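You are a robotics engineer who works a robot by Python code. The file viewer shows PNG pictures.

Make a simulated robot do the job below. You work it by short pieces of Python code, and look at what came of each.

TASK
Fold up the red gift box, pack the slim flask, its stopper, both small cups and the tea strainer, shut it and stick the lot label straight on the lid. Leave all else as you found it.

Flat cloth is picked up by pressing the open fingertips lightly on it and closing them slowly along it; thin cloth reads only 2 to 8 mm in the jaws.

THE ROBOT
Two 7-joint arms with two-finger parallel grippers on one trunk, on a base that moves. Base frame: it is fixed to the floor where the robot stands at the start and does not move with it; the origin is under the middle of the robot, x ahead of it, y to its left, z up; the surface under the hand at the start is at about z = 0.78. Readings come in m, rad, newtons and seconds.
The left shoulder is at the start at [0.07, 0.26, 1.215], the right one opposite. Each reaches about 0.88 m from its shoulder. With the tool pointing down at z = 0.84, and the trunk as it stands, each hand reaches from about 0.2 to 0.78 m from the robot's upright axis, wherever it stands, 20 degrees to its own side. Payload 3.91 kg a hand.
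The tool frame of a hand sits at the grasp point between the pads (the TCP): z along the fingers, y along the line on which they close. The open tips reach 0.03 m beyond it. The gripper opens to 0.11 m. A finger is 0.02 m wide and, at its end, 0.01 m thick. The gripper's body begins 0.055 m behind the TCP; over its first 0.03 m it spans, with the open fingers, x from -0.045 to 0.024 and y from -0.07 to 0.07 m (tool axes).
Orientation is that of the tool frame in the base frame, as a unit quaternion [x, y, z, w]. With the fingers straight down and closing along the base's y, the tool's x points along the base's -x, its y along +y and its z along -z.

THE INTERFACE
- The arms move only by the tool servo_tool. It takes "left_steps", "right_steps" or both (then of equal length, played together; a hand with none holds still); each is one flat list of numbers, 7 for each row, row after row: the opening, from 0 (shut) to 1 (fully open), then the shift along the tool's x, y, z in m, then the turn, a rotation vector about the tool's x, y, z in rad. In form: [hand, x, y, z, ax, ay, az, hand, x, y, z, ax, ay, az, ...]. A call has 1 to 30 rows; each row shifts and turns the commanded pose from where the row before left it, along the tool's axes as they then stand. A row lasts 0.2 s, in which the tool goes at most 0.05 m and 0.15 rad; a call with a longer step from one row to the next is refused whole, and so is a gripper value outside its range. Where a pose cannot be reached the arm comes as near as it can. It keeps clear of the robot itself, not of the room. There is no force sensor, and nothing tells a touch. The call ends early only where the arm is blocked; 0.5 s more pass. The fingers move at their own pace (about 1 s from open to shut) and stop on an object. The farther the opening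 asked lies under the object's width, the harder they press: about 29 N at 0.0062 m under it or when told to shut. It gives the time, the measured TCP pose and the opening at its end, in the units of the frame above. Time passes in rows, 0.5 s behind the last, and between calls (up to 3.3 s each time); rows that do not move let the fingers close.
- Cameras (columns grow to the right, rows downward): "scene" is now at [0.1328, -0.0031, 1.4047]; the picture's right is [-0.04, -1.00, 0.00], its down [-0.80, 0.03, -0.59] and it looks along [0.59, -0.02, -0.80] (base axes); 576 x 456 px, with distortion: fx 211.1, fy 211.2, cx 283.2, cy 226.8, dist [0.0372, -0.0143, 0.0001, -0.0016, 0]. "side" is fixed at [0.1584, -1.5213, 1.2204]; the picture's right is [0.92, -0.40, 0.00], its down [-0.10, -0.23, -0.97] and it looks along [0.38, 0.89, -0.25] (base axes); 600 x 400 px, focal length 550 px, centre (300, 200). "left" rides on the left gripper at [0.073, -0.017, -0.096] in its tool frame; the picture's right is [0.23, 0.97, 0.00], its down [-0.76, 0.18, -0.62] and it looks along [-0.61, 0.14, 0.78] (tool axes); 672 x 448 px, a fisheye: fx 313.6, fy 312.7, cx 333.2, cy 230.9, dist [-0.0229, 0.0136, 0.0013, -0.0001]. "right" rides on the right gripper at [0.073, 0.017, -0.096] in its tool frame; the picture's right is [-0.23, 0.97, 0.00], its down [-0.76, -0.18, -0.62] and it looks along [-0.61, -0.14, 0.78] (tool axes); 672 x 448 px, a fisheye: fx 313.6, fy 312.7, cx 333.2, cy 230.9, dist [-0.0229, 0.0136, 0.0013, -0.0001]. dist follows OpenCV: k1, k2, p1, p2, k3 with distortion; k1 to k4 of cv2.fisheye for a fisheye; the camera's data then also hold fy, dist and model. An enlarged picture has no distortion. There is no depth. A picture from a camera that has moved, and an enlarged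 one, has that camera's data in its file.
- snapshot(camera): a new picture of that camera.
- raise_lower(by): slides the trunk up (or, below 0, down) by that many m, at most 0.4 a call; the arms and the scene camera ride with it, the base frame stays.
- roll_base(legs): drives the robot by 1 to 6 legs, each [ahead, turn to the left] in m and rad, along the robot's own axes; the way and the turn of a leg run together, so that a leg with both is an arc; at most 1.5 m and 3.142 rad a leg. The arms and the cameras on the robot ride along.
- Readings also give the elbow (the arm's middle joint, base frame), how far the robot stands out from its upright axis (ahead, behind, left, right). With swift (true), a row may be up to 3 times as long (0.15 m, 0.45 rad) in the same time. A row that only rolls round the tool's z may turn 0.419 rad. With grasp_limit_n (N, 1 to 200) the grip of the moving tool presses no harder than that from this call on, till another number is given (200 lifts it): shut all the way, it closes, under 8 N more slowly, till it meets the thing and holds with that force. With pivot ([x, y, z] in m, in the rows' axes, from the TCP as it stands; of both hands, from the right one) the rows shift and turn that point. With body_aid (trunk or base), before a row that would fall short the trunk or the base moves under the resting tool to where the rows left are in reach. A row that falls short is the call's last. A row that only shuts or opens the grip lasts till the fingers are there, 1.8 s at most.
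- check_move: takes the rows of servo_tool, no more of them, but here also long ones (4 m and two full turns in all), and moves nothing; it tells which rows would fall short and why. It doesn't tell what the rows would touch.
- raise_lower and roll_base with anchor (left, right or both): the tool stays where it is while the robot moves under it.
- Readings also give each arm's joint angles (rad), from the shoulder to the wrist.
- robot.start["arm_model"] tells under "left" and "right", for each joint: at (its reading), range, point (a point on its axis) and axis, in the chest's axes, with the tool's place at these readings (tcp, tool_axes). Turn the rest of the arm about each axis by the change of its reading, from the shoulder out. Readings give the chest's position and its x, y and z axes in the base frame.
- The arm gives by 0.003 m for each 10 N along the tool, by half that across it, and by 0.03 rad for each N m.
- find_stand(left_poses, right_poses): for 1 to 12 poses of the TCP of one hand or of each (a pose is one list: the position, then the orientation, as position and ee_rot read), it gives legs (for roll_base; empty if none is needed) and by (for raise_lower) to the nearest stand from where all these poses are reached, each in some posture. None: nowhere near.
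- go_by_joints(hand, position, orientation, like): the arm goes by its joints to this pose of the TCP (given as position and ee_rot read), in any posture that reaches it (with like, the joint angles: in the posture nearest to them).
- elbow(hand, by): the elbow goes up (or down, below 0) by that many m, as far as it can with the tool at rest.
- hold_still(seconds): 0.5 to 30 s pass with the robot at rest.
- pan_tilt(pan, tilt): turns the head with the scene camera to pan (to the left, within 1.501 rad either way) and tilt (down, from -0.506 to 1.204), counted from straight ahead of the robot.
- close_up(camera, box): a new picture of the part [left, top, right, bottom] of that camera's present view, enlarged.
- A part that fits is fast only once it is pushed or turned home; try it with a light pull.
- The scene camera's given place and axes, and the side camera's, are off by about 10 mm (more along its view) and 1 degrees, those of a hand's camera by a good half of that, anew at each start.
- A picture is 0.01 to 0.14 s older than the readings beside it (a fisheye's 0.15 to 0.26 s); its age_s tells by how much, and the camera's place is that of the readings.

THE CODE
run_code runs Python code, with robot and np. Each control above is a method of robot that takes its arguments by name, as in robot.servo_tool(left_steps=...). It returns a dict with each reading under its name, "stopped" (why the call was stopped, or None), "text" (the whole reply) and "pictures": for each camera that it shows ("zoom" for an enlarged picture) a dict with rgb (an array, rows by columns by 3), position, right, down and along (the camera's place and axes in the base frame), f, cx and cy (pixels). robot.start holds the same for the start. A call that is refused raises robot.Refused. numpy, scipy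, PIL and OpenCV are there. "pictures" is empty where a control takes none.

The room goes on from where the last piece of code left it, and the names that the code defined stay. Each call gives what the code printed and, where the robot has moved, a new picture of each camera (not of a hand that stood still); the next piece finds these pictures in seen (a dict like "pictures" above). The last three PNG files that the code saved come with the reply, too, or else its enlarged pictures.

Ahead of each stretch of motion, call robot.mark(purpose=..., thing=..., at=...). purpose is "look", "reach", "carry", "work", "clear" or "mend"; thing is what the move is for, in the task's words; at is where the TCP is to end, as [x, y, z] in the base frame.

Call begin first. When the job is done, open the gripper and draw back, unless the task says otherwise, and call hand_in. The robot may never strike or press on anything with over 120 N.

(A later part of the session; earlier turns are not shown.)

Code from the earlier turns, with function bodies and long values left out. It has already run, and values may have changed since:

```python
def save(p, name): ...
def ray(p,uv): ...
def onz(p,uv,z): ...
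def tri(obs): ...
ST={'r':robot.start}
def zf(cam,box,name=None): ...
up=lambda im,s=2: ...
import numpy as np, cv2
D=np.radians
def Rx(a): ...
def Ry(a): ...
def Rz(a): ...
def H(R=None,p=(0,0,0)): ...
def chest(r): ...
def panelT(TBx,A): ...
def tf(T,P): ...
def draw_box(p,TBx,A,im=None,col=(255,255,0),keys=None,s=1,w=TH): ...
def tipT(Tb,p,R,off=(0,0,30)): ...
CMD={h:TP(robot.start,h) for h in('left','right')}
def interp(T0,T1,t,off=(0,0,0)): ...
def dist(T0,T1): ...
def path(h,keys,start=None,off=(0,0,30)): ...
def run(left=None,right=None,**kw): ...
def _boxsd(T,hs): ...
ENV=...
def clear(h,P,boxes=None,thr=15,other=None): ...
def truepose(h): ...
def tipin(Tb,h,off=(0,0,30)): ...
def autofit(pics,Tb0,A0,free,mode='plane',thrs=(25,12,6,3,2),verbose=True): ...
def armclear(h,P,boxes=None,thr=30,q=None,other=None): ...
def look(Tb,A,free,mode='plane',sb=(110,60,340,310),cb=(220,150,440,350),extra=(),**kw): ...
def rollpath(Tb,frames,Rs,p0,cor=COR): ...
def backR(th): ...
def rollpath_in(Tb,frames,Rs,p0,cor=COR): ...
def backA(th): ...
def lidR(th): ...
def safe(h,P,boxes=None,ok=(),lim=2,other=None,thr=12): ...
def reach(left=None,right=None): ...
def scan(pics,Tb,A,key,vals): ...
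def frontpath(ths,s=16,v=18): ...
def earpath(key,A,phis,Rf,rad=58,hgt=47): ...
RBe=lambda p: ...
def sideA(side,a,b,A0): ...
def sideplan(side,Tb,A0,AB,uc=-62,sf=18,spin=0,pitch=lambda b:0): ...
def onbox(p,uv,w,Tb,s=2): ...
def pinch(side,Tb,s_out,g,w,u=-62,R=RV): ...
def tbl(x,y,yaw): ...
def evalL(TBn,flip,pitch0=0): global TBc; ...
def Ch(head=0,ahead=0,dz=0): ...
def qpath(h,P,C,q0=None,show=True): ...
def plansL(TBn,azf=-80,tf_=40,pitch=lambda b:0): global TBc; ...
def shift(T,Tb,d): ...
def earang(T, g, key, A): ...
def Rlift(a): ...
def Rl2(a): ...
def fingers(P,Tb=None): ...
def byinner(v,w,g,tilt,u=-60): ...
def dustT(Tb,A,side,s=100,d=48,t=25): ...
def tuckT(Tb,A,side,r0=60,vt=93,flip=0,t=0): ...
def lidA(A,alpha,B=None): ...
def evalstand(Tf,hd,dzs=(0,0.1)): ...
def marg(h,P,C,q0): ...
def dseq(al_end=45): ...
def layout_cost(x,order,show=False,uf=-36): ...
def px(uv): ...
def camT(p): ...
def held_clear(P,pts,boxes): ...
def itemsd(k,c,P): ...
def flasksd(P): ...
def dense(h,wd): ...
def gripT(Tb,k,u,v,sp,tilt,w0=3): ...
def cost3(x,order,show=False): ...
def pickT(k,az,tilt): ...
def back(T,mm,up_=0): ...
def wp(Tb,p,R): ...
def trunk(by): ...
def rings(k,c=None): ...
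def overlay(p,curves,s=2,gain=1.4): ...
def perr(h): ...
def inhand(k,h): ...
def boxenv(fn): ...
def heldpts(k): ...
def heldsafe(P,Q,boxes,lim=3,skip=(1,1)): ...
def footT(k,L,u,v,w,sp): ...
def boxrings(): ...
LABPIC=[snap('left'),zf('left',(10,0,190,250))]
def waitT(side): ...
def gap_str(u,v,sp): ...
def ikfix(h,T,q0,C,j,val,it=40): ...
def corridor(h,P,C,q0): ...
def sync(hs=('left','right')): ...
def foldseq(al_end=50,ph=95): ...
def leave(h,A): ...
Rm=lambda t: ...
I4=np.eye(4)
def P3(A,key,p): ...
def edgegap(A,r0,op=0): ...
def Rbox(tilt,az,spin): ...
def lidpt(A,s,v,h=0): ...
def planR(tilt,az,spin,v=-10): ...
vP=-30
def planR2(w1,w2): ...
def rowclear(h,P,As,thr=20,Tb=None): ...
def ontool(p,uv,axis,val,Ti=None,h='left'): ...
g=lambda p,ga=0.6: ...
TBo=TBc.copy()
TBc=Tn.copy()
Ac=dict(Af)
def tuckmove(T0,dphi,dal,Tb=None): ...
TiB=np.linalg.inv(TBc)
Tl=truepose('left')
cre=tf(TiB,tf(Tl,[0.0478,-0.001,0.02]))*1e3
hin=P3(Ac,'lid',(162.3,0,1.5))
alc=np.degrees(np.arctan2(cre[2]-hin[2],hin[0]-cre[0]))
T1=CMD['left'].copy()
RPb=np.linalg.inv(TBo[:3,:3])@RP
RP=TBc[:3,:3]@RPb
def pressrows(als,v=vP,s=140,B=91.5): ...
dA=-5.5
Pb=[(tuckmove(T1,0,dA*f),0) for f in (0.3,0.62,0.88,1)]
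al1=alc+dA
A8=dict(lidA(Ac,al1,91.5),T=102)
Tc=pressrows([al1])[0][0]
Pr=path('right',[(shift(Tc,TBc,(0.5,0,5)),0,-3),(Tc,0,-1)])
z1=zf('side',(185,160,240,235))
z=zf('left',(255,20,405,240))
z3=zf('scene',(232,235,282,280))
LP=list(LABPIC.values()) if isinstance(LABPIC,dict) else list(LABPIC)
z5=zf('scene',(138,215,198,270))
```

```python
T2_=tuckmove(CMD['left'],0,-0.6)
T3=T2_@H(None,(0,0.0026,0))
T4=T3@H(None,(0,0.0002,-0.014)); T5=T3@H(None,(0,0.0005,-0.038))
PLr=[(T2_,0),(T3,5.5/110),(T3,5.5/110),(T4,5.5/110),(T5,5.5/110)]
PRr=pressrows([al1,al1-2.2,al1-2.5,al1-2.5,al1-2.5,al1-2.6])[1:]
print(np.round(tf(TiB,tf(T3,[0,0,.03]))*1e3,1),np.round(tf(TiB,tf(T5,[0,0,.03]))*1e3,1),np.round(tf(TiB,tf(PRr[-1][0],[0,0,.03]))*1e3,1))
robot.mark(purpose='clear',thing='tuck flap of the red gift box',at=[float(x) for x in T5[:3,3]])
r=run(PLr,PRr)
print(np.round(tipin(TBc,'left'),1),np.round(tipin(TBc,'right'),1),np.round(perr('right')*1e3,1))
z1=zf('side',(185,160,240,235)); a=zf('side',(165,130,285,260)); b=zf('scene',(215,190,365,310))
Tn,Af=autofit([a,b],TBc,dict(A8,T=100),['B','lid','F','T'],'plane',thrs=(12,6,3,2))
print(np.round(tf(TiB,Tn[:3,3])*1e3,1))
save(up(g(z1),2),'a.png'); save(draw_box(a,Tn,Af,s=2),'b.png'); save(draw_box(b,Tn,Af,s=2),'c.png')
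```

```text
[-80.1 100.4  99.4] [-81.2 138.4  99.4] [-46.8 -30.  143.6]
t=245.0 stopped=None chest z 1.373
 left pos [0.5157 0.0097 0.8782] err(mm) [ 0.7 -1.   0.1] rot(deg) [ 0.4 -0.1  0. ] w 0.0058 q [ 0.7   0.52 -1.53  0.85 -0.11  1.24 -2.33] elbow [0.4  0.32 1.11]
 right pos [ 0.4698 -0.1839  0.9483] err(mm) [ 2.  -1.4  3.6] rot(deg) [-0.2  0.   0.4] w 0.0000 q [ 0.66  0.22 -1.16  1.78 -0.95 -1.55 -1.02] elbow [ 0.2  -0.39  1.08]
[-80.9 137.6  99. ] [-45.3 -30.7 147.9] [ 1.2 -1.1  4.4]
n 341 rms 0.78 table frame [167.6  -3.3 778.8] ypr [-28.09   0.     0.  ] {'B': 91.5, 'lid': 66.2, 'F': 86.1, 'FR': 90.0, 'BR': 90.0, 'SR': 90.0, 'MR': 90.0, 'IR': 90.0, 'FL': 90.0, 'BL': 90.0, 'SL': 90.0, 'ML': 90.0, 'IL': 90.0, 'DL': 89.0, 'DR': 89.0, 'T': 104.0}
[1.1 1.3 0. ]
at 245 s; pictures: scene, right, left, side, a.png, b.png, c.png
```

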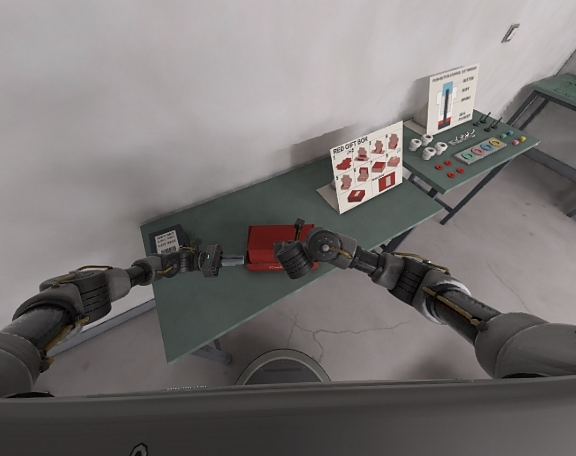

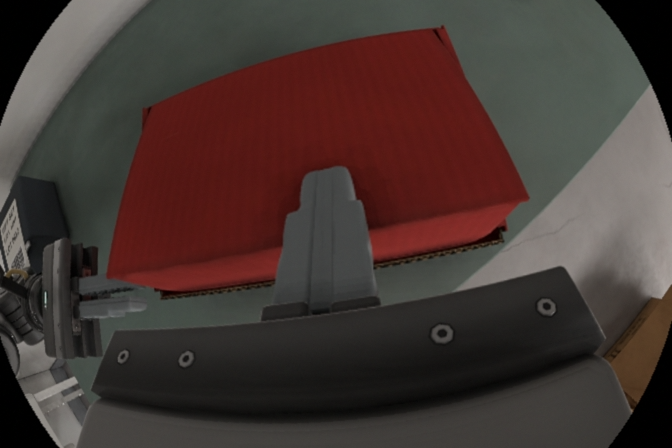

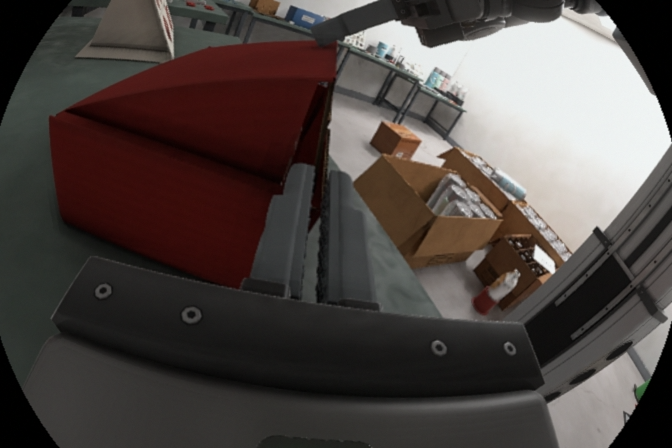

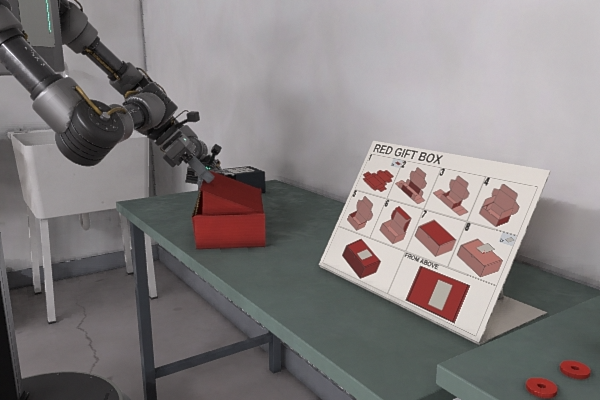

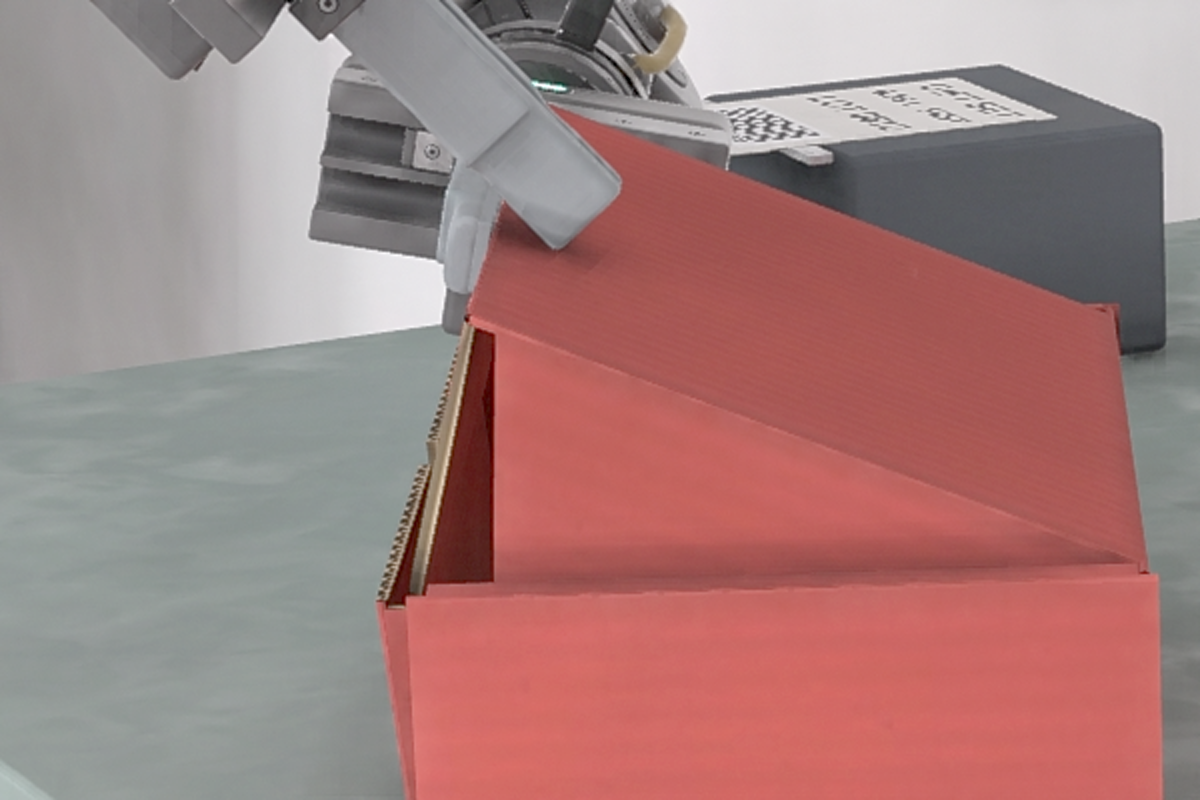

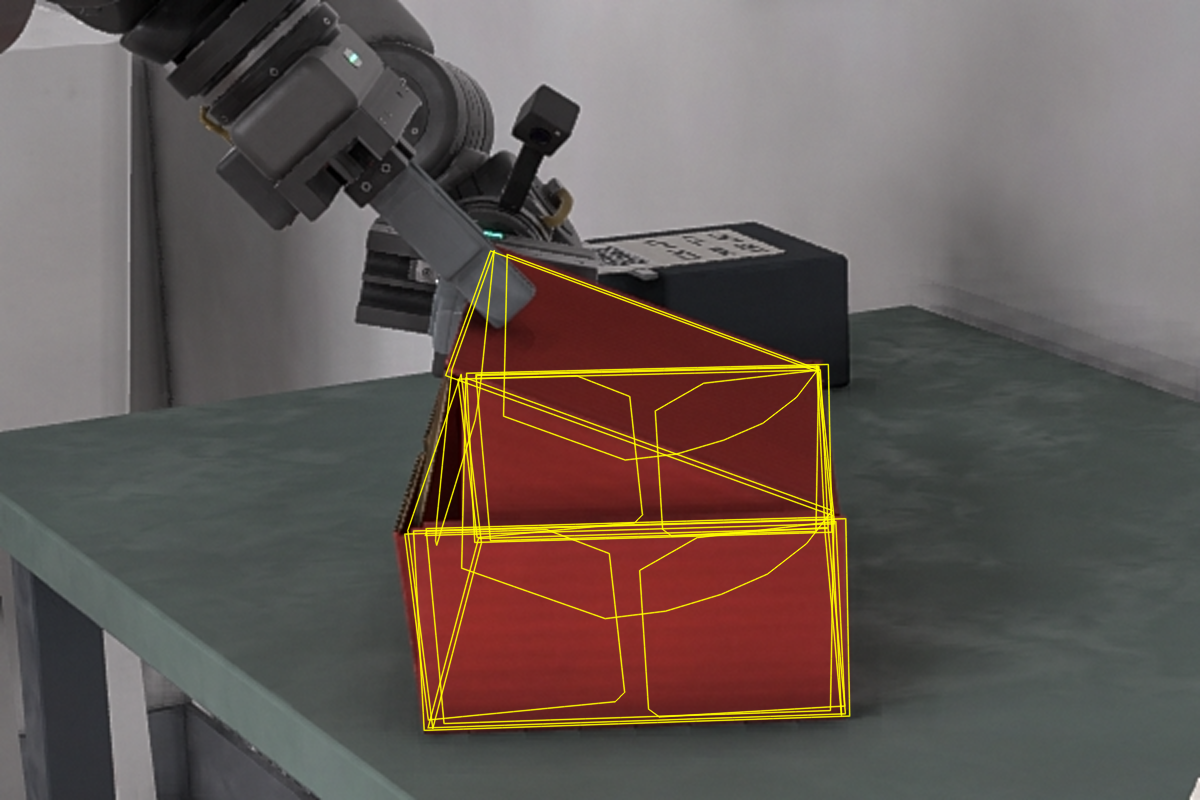

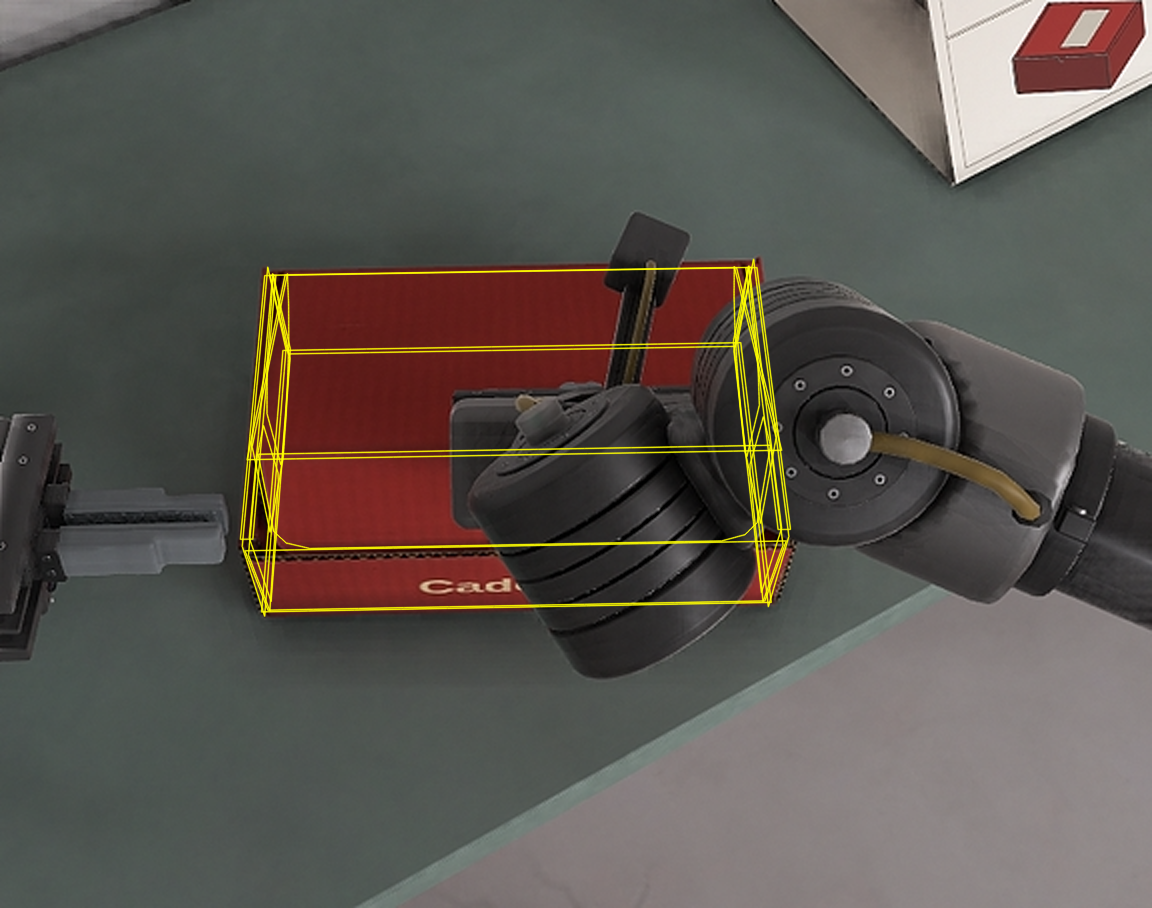

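```python
TBc=Tn.copy(); TBc[:3,3]-=TBc[:3,:3]@np.array([0.001,0,0]); TiB=np.linalg.inv(TBc); Rb=TBc[:3,:3]; Ac=dict(Af,T=99,F=84)
C=chest(ST['r']); qR=np.array(ST['r']['right_joint angles']); qL=np.array(ST['r']['left_joint angles'])
LC=np.array([(0.6174,0.2757),(0.6257,0.1999),(0.739,0.2133),(0.7312,0.2898)])
TLab=H(Rz(6.8),(*((LC[0]+LC[1])/2),0.855))   # origin: middle of the near edge; x along the label
def labgrip(psi=0,cam='R',depth=18,lat=0,tilt=0):
    "tool pose in the label frame"
    z=np.array([np.cos(D(psi)),np.sin(D(psi)),0]); x=np.array([np.sin(D(psi)),-np.cos(D(psi)),0])*(1 if cam=='R' else -1)
    R=np.c_[x,np.cross(z,x),z]; R=Ry(tilt)@R if Ry(10)[2,0]<0 else Ry(-tilt)@R
    return tipT(np.eye(4),(depth,lat,0),R)
def labplace(th,gap=0,du=0,dv=0,yaw=0):
    "label frame with its far edge gap mm above the lid, pitched by th"
    Rp=Ry(th) if Ry(10)[2,0]<0 else Ry(-th)
    return TBc@H(None,(du/1e3,dv/1e3,0))@H(Rz(yaw))@H(Rp,(0.057,0,(84+gap)/1e3))@H(None,(-0.114,0,0))
print(Ry(10).round(2))
for dz in (0,-0.06,-0.12):
  Cz=H(None,(0,0,dz))@C
  for cam in 'RL':
    for psi in (0,-25):
        G=labgrip(psi,cam); Tp=TLab@G; Tq=labplace(10)@G
        P=path('left',[(back(CMD['left'],30,20),0.2,30),(back(Tp,50),0.2,30),(Tp,0.2,20),(back(Tp,60,40),0,30),(shift(Tq,TBc,(0,30,40)),0,30),(Tq,0,20)])
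        print(dz,cam,psi,len(P)); qpath('left',P,Cz,qL)
```

```text
[[ 0.98  0.    0.17]
 [ 0.    1.    0.  ]
 [-0.17  0.    0.98]]
0 R 0 41
   err 0.1602 margin [1.54 0.24 0.01 0.15 0.01 0.66 0.01] q0 [ 0.71  0.56 -1.53  0.88 -0.1   1.25 -2.31] q1 [ 0.43 -0.16 -2.56  0.32  1.46 -0.96 -2.99]
0 R -25 40
   err 0.1248 margin [1.44 0.39 0.01 0.3  0.01 0.75 0.01] q0 [ 0.71  0.56 -1.53  0.88 -0.1   1.25 -2.31] q1 [ 0.52 -0.02 -2.56  0.44  1.46 -0.54 -2.99]
0 L 0 40
   err 0.0000 margin [0.87 0.12 1.03 0.81 0.86 0.68 0.69] q0 [ 0.71  0.56 -1.53  0.88 -0.1   1.25 -2.31] q1 [-0.08 -0.28 -0.59  1.29  0.61  0.13 -1.69]
0 L -25 38
   err 0.0000 margin [0.81 0.36 1.03 0.79 1.36 0.67 0.69] q0 [ 0.71  0.56 -1.53  0.88 -0.1   1.25 -2.31] q1 [-0.07 -0.04 -0.49  1.46  0.04  0.   -1.56]
-0.06 R 0 41
   err 0.1885 margin [1.51 0.2  0.01 0.01 0.01 0.65 0.01] q0 [ 0.75  0.7  -1.48  1.19 -0.15  1.09 -2.27] q1 [ 0.44 -0.2  -2.56  0.24  1.46 -0.96 -2.99]
-0.06 R -25 40
   err 0.1552 margin [1.56 0.39 0.01 0.49 0.01 0.91 0.01] q0 [ 0.75  0.7  -1.48  1.19 -0.15  1.09 -2.27] q1 [ 0.61 -0.01 -2.56  0.53  1.46 -0.55 -2.99]
-0.06 L 0 40
   err 0.0000 margin [0.85 0.19 1.09 0.64 0.71 0.88 0.74] q0 [ 0.75  0.7  -1.48  1.19 -0.15  1.09 -2.27] q1 [-0.07 -0.22 -0.75  1.51  0.75 -0.07 -1.75]
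-0.06 L -25 38
   err 0.0000 margin [0.75 0.47 1.09 0.58 1.2  0.86 0.74] q0 [ 0.75  0.7  -1.48  1.19 -0.15  1.09 -2.27] q1 [-0.04  0.06 -0.66  1.68  0.2  -0.2  -1.47]
-0.12 R 0 41
   err 0.2206 margin [1.54 0.13 0.01 0.01 0.01 0.5  0.01] q0 [ 0.79  0.81 -1.42  1.41 -0.18  0.97 -2.2 ] q1 [ 0.41 -0.27 -2.56  0.07  1.46 -0.94 -2.99]
-0.12 R -25 40
   err 0.1849 margin [1.7  0.44 0.01 0.53 0.01 1.02 0.01] q0 [ 0.79  0.81 -1.42  1.41 -0.18  0.97 -2.2 ] q1 [ 0.78  0.03 -2.56  0.77  1.46 -0.55 -2.99]
-0.12 L 0 40
   err 0.0000 margin [0.87 0.21 1.15 0.45 0.58 1.01 0.81] q0 [ 0.79  0.81 -1.42  1.41 -0.18  0.97 -2.2 ] q1 [-0.02 -0.19 -0.85  1.7   0.89 -0.23 -1.87]
-0.12 L -25 38
   err 0.0000 margin [0.74 0.55 1.15 0.4  0.93 1.   0.81] q0 [ 0.79  0.81 -1.42  1.41 -0.18  0.97 -2.2 ] q1 [ 0.05  0.15 -0.81  1.86  0.35 -0.41 -1.44]
at 245 s; pictures: none, as the robot has not moved
```

```python
ENV['label']=_boxsd(TLab@H(None,(0.057,0,0)),np.array([0.057,0.038,0.0005]))
print(ENV['label'](np.array([[0.68,0.245,0.865],[0.60,0.235,0.855]])), ENV['disp'](np.array([[0.625,0.238,0.855],[0.645,0.24,0.855],[0.70,0.245,0.865]])))
clear('left',[(CMD['left'],0.05)],(TBc,Ac),40); armclear('left',[(CMD['left'],0.05)],(TBc,Ac),60)
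z5=zf('scene',(138,215,218,290)); z6=zf('right',(0,170,110,350))
save(up(g(z5,0.7),2),'a.png'); save(up(g(z6,0.7),2),'b.png')
```

```text
[0.0095 0.0217] [-0.001 -0.001  0.009]
left gaps: {'wrist/disp': (14.6, 0), 'wrist/label': (17.2, 0), 'f+/F': (9.4, 0), 'f-/F': (12.0, 0), 'f+/FL': (10.2, 0), 'f-/FL': (7.6, 0), 'f+/lid': (37.1, 0), 'f-/lid': (34.5, 0), 'f+/DL': (21.8, 0), 'f-/DL': (13.2, 0), 'f+/T': (18.7, 0), 'f-/T': (18.2, 0), 'f+/SL': (7.4, 0), 'f-/SL': (4.5, 0), 'f+/ML': (9.6, 0), 'f-/ML': (4.4, 0), 'f+/IL': (12.7, 0), 'f-/IL': (9.3, 0)}
left arm gaps {'table': (47.5, 0), 'disp': (7.8, 0), 'label': (8.9, 0)} max ik err 0.0000 q end [ 0.7   0.51 -1.53  0.83 -0.09  1.25 -2.32] q range [ 0.7   0.51 -1.53  0.83 -0.09  1.25 -2.32] [ 0.7   0.51 -1.53  0.83 -0.09  1.25 -2.32]
at 245 s; pictures: a.png, b.png
```

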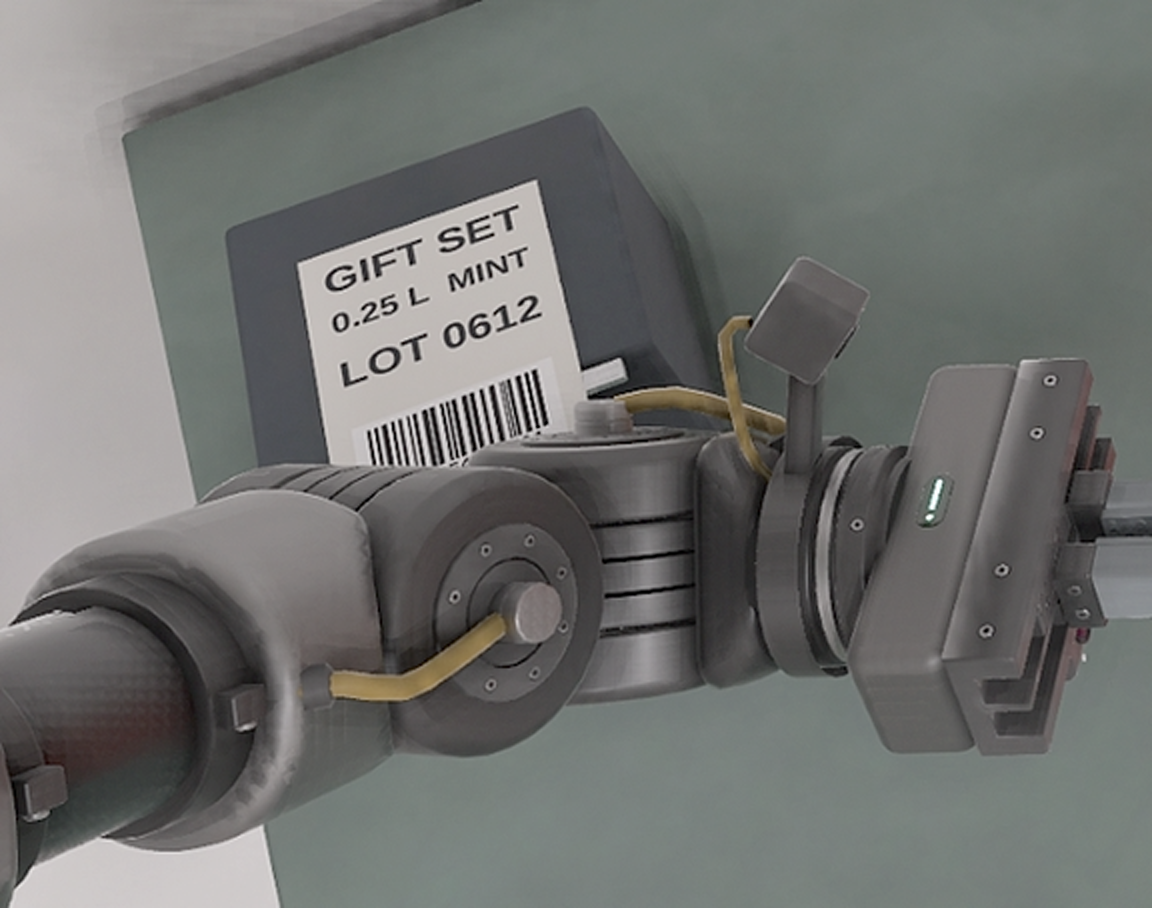

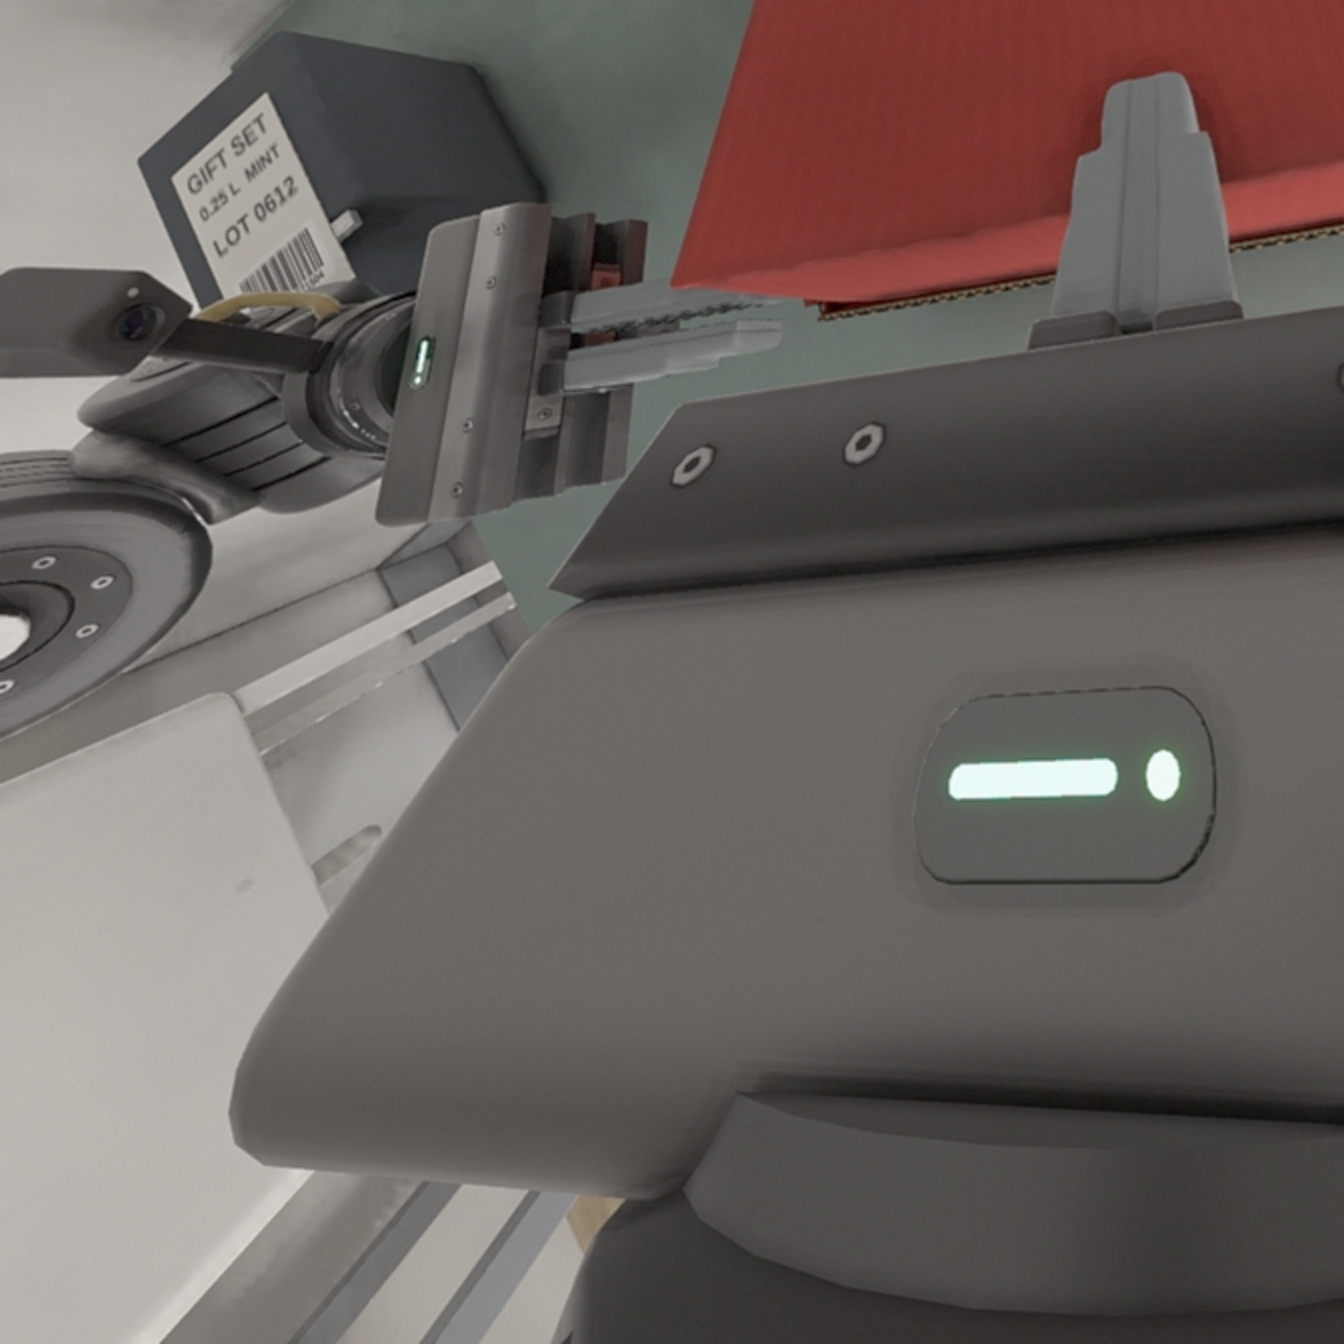

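```python
L1=LP[1]
obs={'FL':[(L1,(231,570)),(z6,(172,176)),(z5,(298,264)),(z1,(958,78))],'FR':[(L1,(750,586)),(z6,(265,93)),(z5,(538,181)),(z1,(1056,117))],'NR':[(L1,(871,1251)),(z6,(357,276))]}
for k,o in obs.items():
    print(k,tri([(p,px(uv)) for p,uv in o]))
for zz in (0.853,0.855,0.857):
    Q={k:onz(L1,px(uv),zz)[0] for k,uv in dict(FL=(231,570),FR=(750,586),NR=(871,1251),NL=(447,1280),bR=(850,1131),bL=(407,1153)).items()}
    print(zz,{k:np.round(tf(np.linalg.inv(TLab),v)*1e3,1)[:2].tolist() for k,v in Q.items()})
print({k:np.round(tf(np.linalg.inv(TLab),onz(z5,px(uv),0.855)[0])*1e3,1)[:2].tolist() for k,uv in dict(FL=(298,264),FR=(538,181)).items()})
```

```text
FL (array([0.7303, 0.2882, 0.8552]), [array([-4.4, -7.7]), array([1.2, 1.1]), array([0.7, 0.7]), array([ 0.1, -0.5])])
FR (array([0.7385, 0.2125, 0.8556]), [array([-1.9, -4.7]), array([1.4, 0.7]), array([0.5, 0.8]), array([ 0.3, -0.8])])
NR (array([0.626 , 0.197 , 0.8561]), [array([ 0.9, -0.9]), array([-0.4,  0.5])])
0.853 {'FL': [113.7, 39.1], 'FR': [114.0, -37.9], 'NR': [-1.0, -38.9], 'NL': [-1.5, 38.2], 'bR': [22.9, -38.9], 'bL': [22.5, 38.6]}
0.855 {'FL': [112.0, 36.8], 'FR': [112.3, -39.0], 'NR': [-0.9, -40.0], 'NL': [-1.3, 35.9], 'bR': [22.6, -40.0], 'bL': [22.3, 36.3]}
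0.857 {'FL': [110.4, 34.5], 'FR': [110.7, -40.1], 'NR': [-0.7, -41.1], 'NL': [-1.1, 33.6], 'bR': [22.4, -41.1], 'bL': [22.0, 34.0]}
{'FL': [114.8, 37.6], 'FR': [114.6, -38.7]}
at 245 s; pictures: none, as the robot has not moved
```

```python
TLab=H(Rz(6.8),(*((LC[0]+LC[1])/2),0.8552))@H(None,(0,-0.001,0))
ENV['label']=_boxsd(TLab@H(None,(0.057,0,0)),np.array([0.057,0.038,0.0005]))
sync(('left',))
PSI=-18; GL=labgrip(PSI,'L',depth=15.5,tilt=2); Tp=TLab@GL; Tpre=back(Tp,42)
T0=CMD['left']; N=24; PL=[]
p0=tf(T0,[0,0,.03]); p1=tf(Tpre,[0,0,.03])
c1=p0+np.array([-0.03,0.07,0.07]); c2=p1-Tpre[:3,2]*0.085+np.array([0,0,0.04])
for i in range(1,N+1):
    t=i/N; f=min(1,t/0.9); f=0.75*f+0.25*(3*f*f-2*f**3)
    p=(1-t)**3*p0+3*t*(1-t)**2*c1+3*t*t*(1-t)*c2+t**3*p1
    # yaw and roll apart, so that the tool stays level
    z0=T0[:3,2]; z1_=Tpre[:3,2]; az0=np.degrees(np.arctan2(z0[1],z0[0])); az1=np.degrees(np.arctan2(z1_[1],z1_[0]))
    Ra=Rz(az1-az0)@T0[:3,:3]; Rr=interp(H(Ra),H(Tpre[:3,:3]),f)[:3,:3]; R=Rz((az0-az1)*(1-f))@Rr
    PL.append((tipT(I4,p*1e3,R),0.05+(0.27-0.05)*t))
print([round(np.degrees(dist(a[0],b[0])[1]),1) for a,b in zip([(T0,0)]+PL[:-1],PL)])
print([round(dist(a[0],b[0])[0]*1e3) for a,b in zip([(T0,0)]+PL[:-1],PL)])
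clear('left',PL,(TBc,Ac),30); armclear('left',PL,(TBc,Ac),50); qpath('left',PL,C,qL)
clear('left',PL[2:],(TBc,Ac),30)
```

```text
left resync [-0.  -0.8 -0.2] 0.44
[np.float64(4.6), np.float64(4.9), np.float64(5.2), np.float64(5.5), np.float64(5.8), np.float64(6.0), np.float64(6.2), np.float64(6.3), np.float64(6.4), np.float64(6.5), np.float64(6.5), np.float64(6.5), np.float64(6.5), np.float64(6.4), np.float64(6.3), np.float64(6.1), np.float64(5.9), np.float64(5.7), np.float64(5.4), np.float64(5.1), np.float64(4.8), np.float64(2.7), np.float64(0.0), np.float64(0.0)]
[14, 14, 14, 14, 15, 15, 15, 15, 15, 14, 14, 14, 13, 13, 12, 12, 11, 11, 11, 10, 10, 11, 11, 12]
left gaps: {'f+/F': (19.8, 0), 'f-/F': (19.1, 0), 'f+/FL': (21.2, 0), 'f-/FL': (18.5, 0), 'f-/DL': (22.7, 0), 'f+/T': (28.2, 0), 'f-/T': (26.0, 0), 'f+/SL': (19.7, 0), 'f-/SL': (15.2, 0), 'f+/ML': (22.0, 0), 'f-/ML': (15.2, 0), 'f+/IL': (25.3, 0), 'f-/IL': (19.8, 0), 'body/table': (21.2, 23), 'f+/disp': (24.7, 23), 'f-/disp': (20.4, 23), 'f+/label': (25.6, 23), 'f-/label': (25.1, 23)}
left arm gaps {'disp': (25.6, 0), 'label': (26.6, 0), 'table': (33.9, 23)} max ik err 0.0000 q end [-0.19  0.48 -0.46  1.37  0.64  0.25 -0.95] q range [-0.31  0.48 -1.46  0.99 -0.11  0.23 -2.28] [ 0.65  0.87 -0.46  1.61  0.67  1.13 -0.95]
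   err 0.0000 margin [0.85 0.88 1.11 0.9  0.8  0.87 0.72] q0 [ 0.65  0.6  -1.46  0.99 -0.11  1.13 -2.28] q1 [-0.19  0.48 -0.46  1.37  0.64  0.25 -0.95]
left gaps: {'body/table': (21.2, 21), 'f+/disp': (24.7, 21), 'f-/disp': (20.4, 21), 'f+/label': (25.6, 21), 'f-/label': (25.1, 21)}
at 245 s; pictures: none, as the robot has not moved
```

```python
a0=al1-2.6; a1_=-1.6; m=18
als=[a0]+[a0+(a1_-a0)*(1-(1-i/m)**1.3) for i in range(1,m+1)]
PP=pressrows(als); off=CMD['right'][:3,3]-PP[0][0][:3,3]; print(np.round(off*1e3,1))
PRp=[(H(None,off)@T,0) for T,_ in PP[1:]]; PRp+=[PRp[-1]]*(len(PL)-len(PRp))
print(np.round(tf(TiB,tf(PRp[-1][0],[0,0,.03]))*1e3,1))
A9=dict(lidA(Ac,0,91.5),T=90)
rowclear('right',PRp[-1:],[A9],15)
reach(PL,PRp)
robot.mark(purpose='work',thing='lid of the red gift box',at=[float(x) for x in PRp[-1][0][:3,3]])
r=run(PL,PRp)
print(np.round(tipin(TBc,'right'),1),np.round(perr('right')*1e3,1))
z1=zf('side',(180,175,280,255)); b=zf('scene',(215,190,365,310)); z7=zf('left',(200,60,460,300))
save(up(g(z1),2),'a.png'); save(draw_box(b,TBc,A9,s=2),'b.png'); save(up(g(z7,0.7),2),'c.png')
```

```text
[-0.2 -1.2 -0.2]
[-57.6 -31.2  86.5]
0 [-58. -31.  86.] 0 90 right gaps: {'f+/lid': (-3.5, 0), 'f-/lid': (-3.5, 0), 'f+/T': (7.8, 0), 'f-/T': (7.8, 0)}
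24 rows: every row is in reach
t=250.2 stopped=None chest z 1.372
 left pos [0.5663 0.2538 0.8585] err(mm) [-0.2  1.2  0.9] rot(deg) [0.1 0.4 0.1] w 0.0296 q [-0.22  0.43 -0.34  1.4   0.53  0.27 -1.02] elbow [0.14 0.39 1.03]
 right pos [ 0.4576 -0.1791  0.8889] err(mm) [0.  0.1 1.3] rot(deg) [-0.1  0.3  0.1] w 0.0000 q [ 0.85  0.23 -1.61  1.67 -0.72 -1.4  -0.81] elbow [ 0.24 -0.41  1.12]
[-58.4 -31.5  88.6] [-0.7 -0.   2.1]
at 250 s; pictures: scene, right, left, side, a.png, b.png, c.png
```

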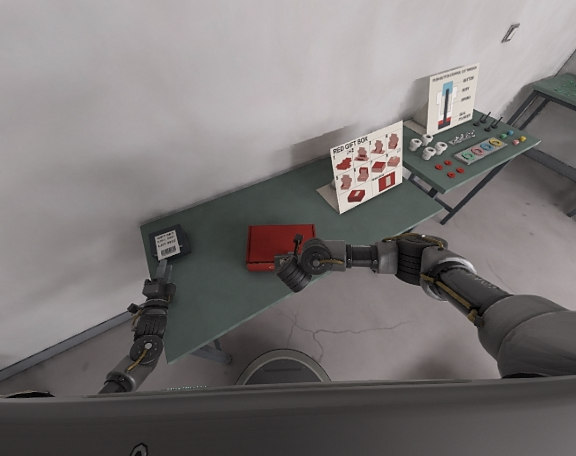

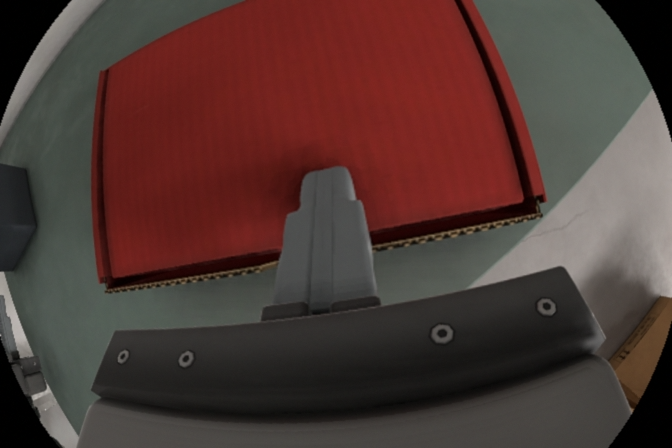

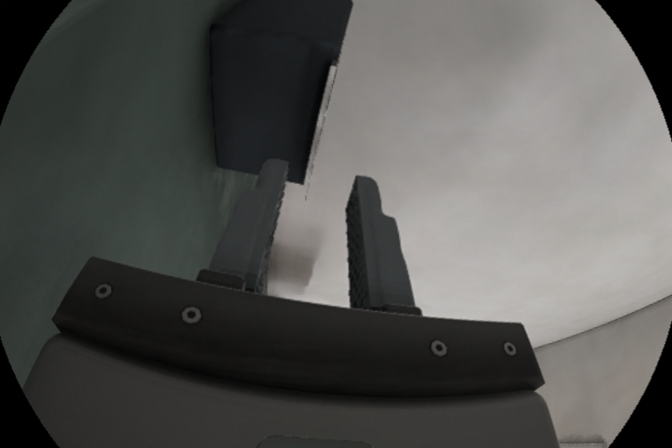

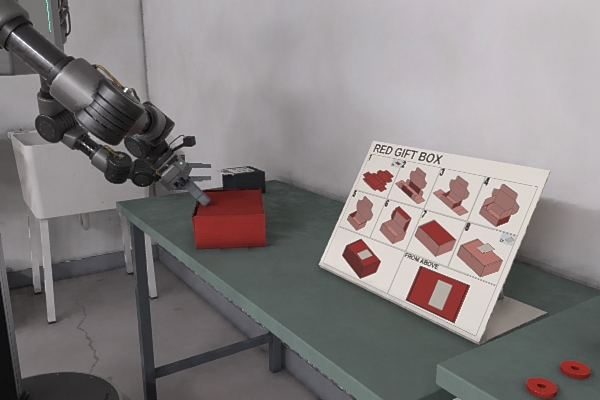

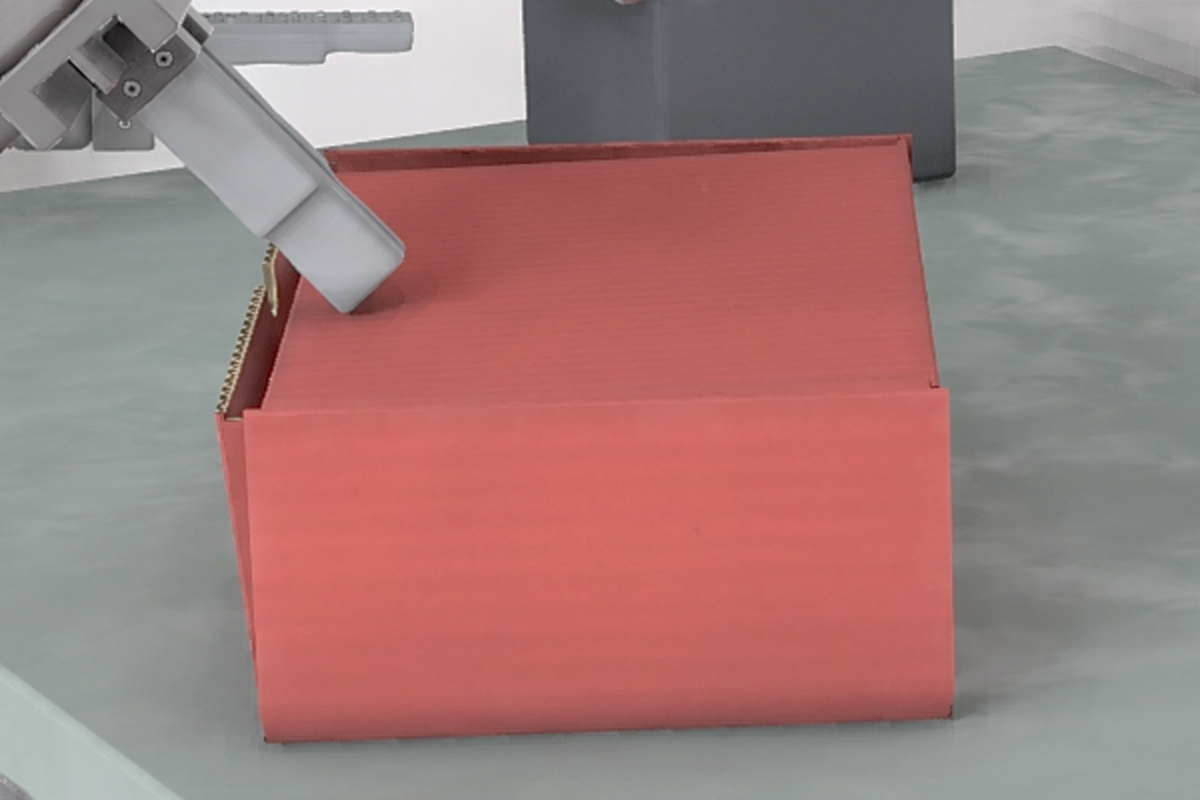

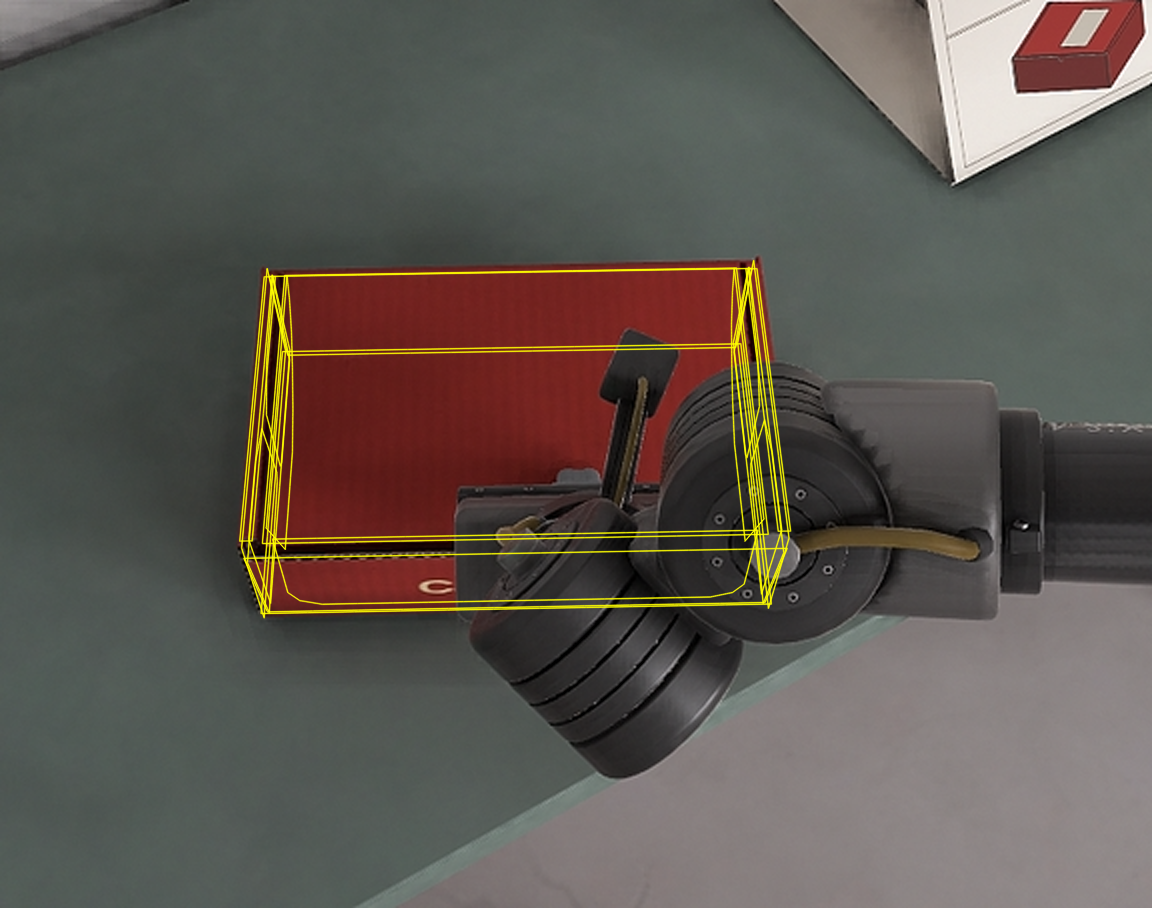

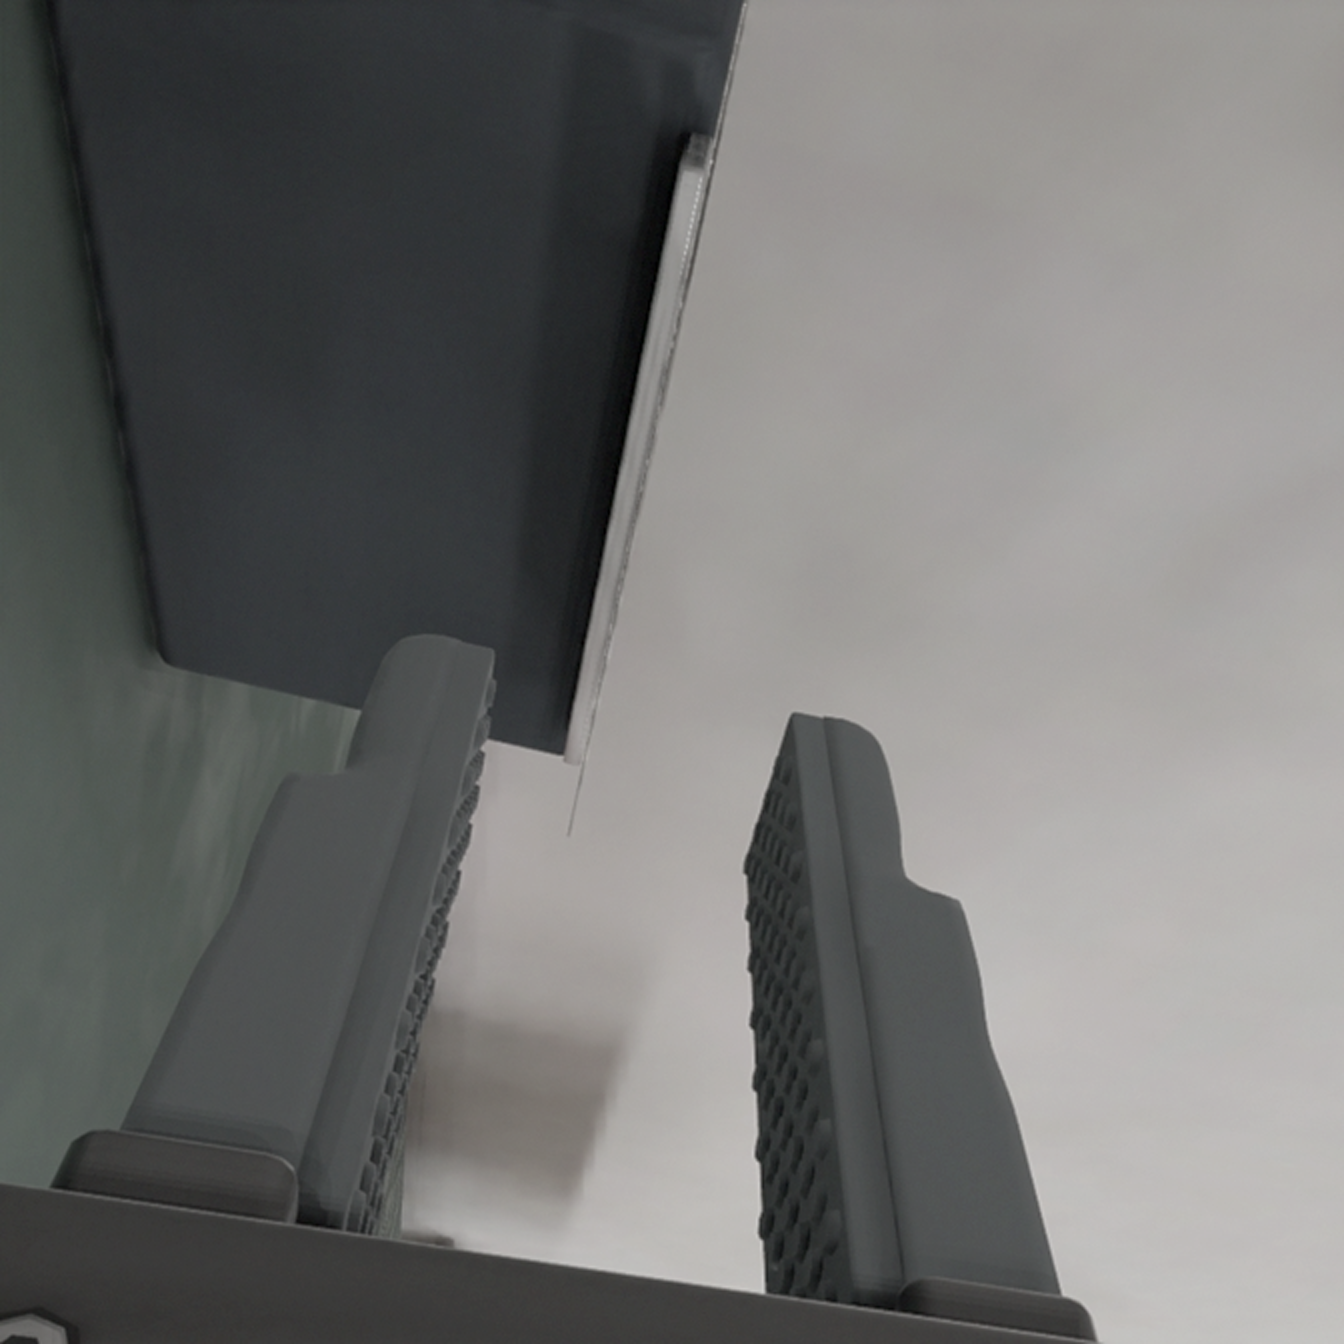

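```python
TLi=np.linalg.inv(TLab)
def onlab(p,uv,axis,val):
    o=tf(TLi,np.array(p['position']))*1e3; d=TLi[:3,:3]@np.array(ray(p,px(uv))).reshape(-1)[:3]; t=(val-o[axis])/d[axis]; return o+t*d
print('cam',np.round(tf(TLi,np.array(z7['position']))*1e3,1))
print('NR',np.round(onlab(z7,(569,835),1,-38),1),'bar R end',np.round(onlab(z7,(572,763),0,23),1),'bar L end',np.round(onlab(z7,(700,168),0,23),1))
print('tips',np.round(tf(TLi,tf(truepose('left'),[0,0,.03]))*1e3,1))
z8=zf('scene',(138,218,208,298)); z9=zf('side',(180,150,270,200))
LCn=np.array([[0,38,0],[0,-38,0],[114,-38,0],[114,38,0],[0,38,0]])/1e3
save(overlay(z8,[tf(TLab,LCn)]),'a.png'); save(overlay(z9,[tf(TLab,LCn)]),'b.png')
```

```text
cam [-122.1  120.9   -1.6]
NR [  2.7 -38.   -2.2] bar R end [ 23.  -45.2  -4.2] bar L end [23.  50.  -3.4]
tips [-26.3  13.5   2.2]
at 250 s; pictures: a.png, b.png
```

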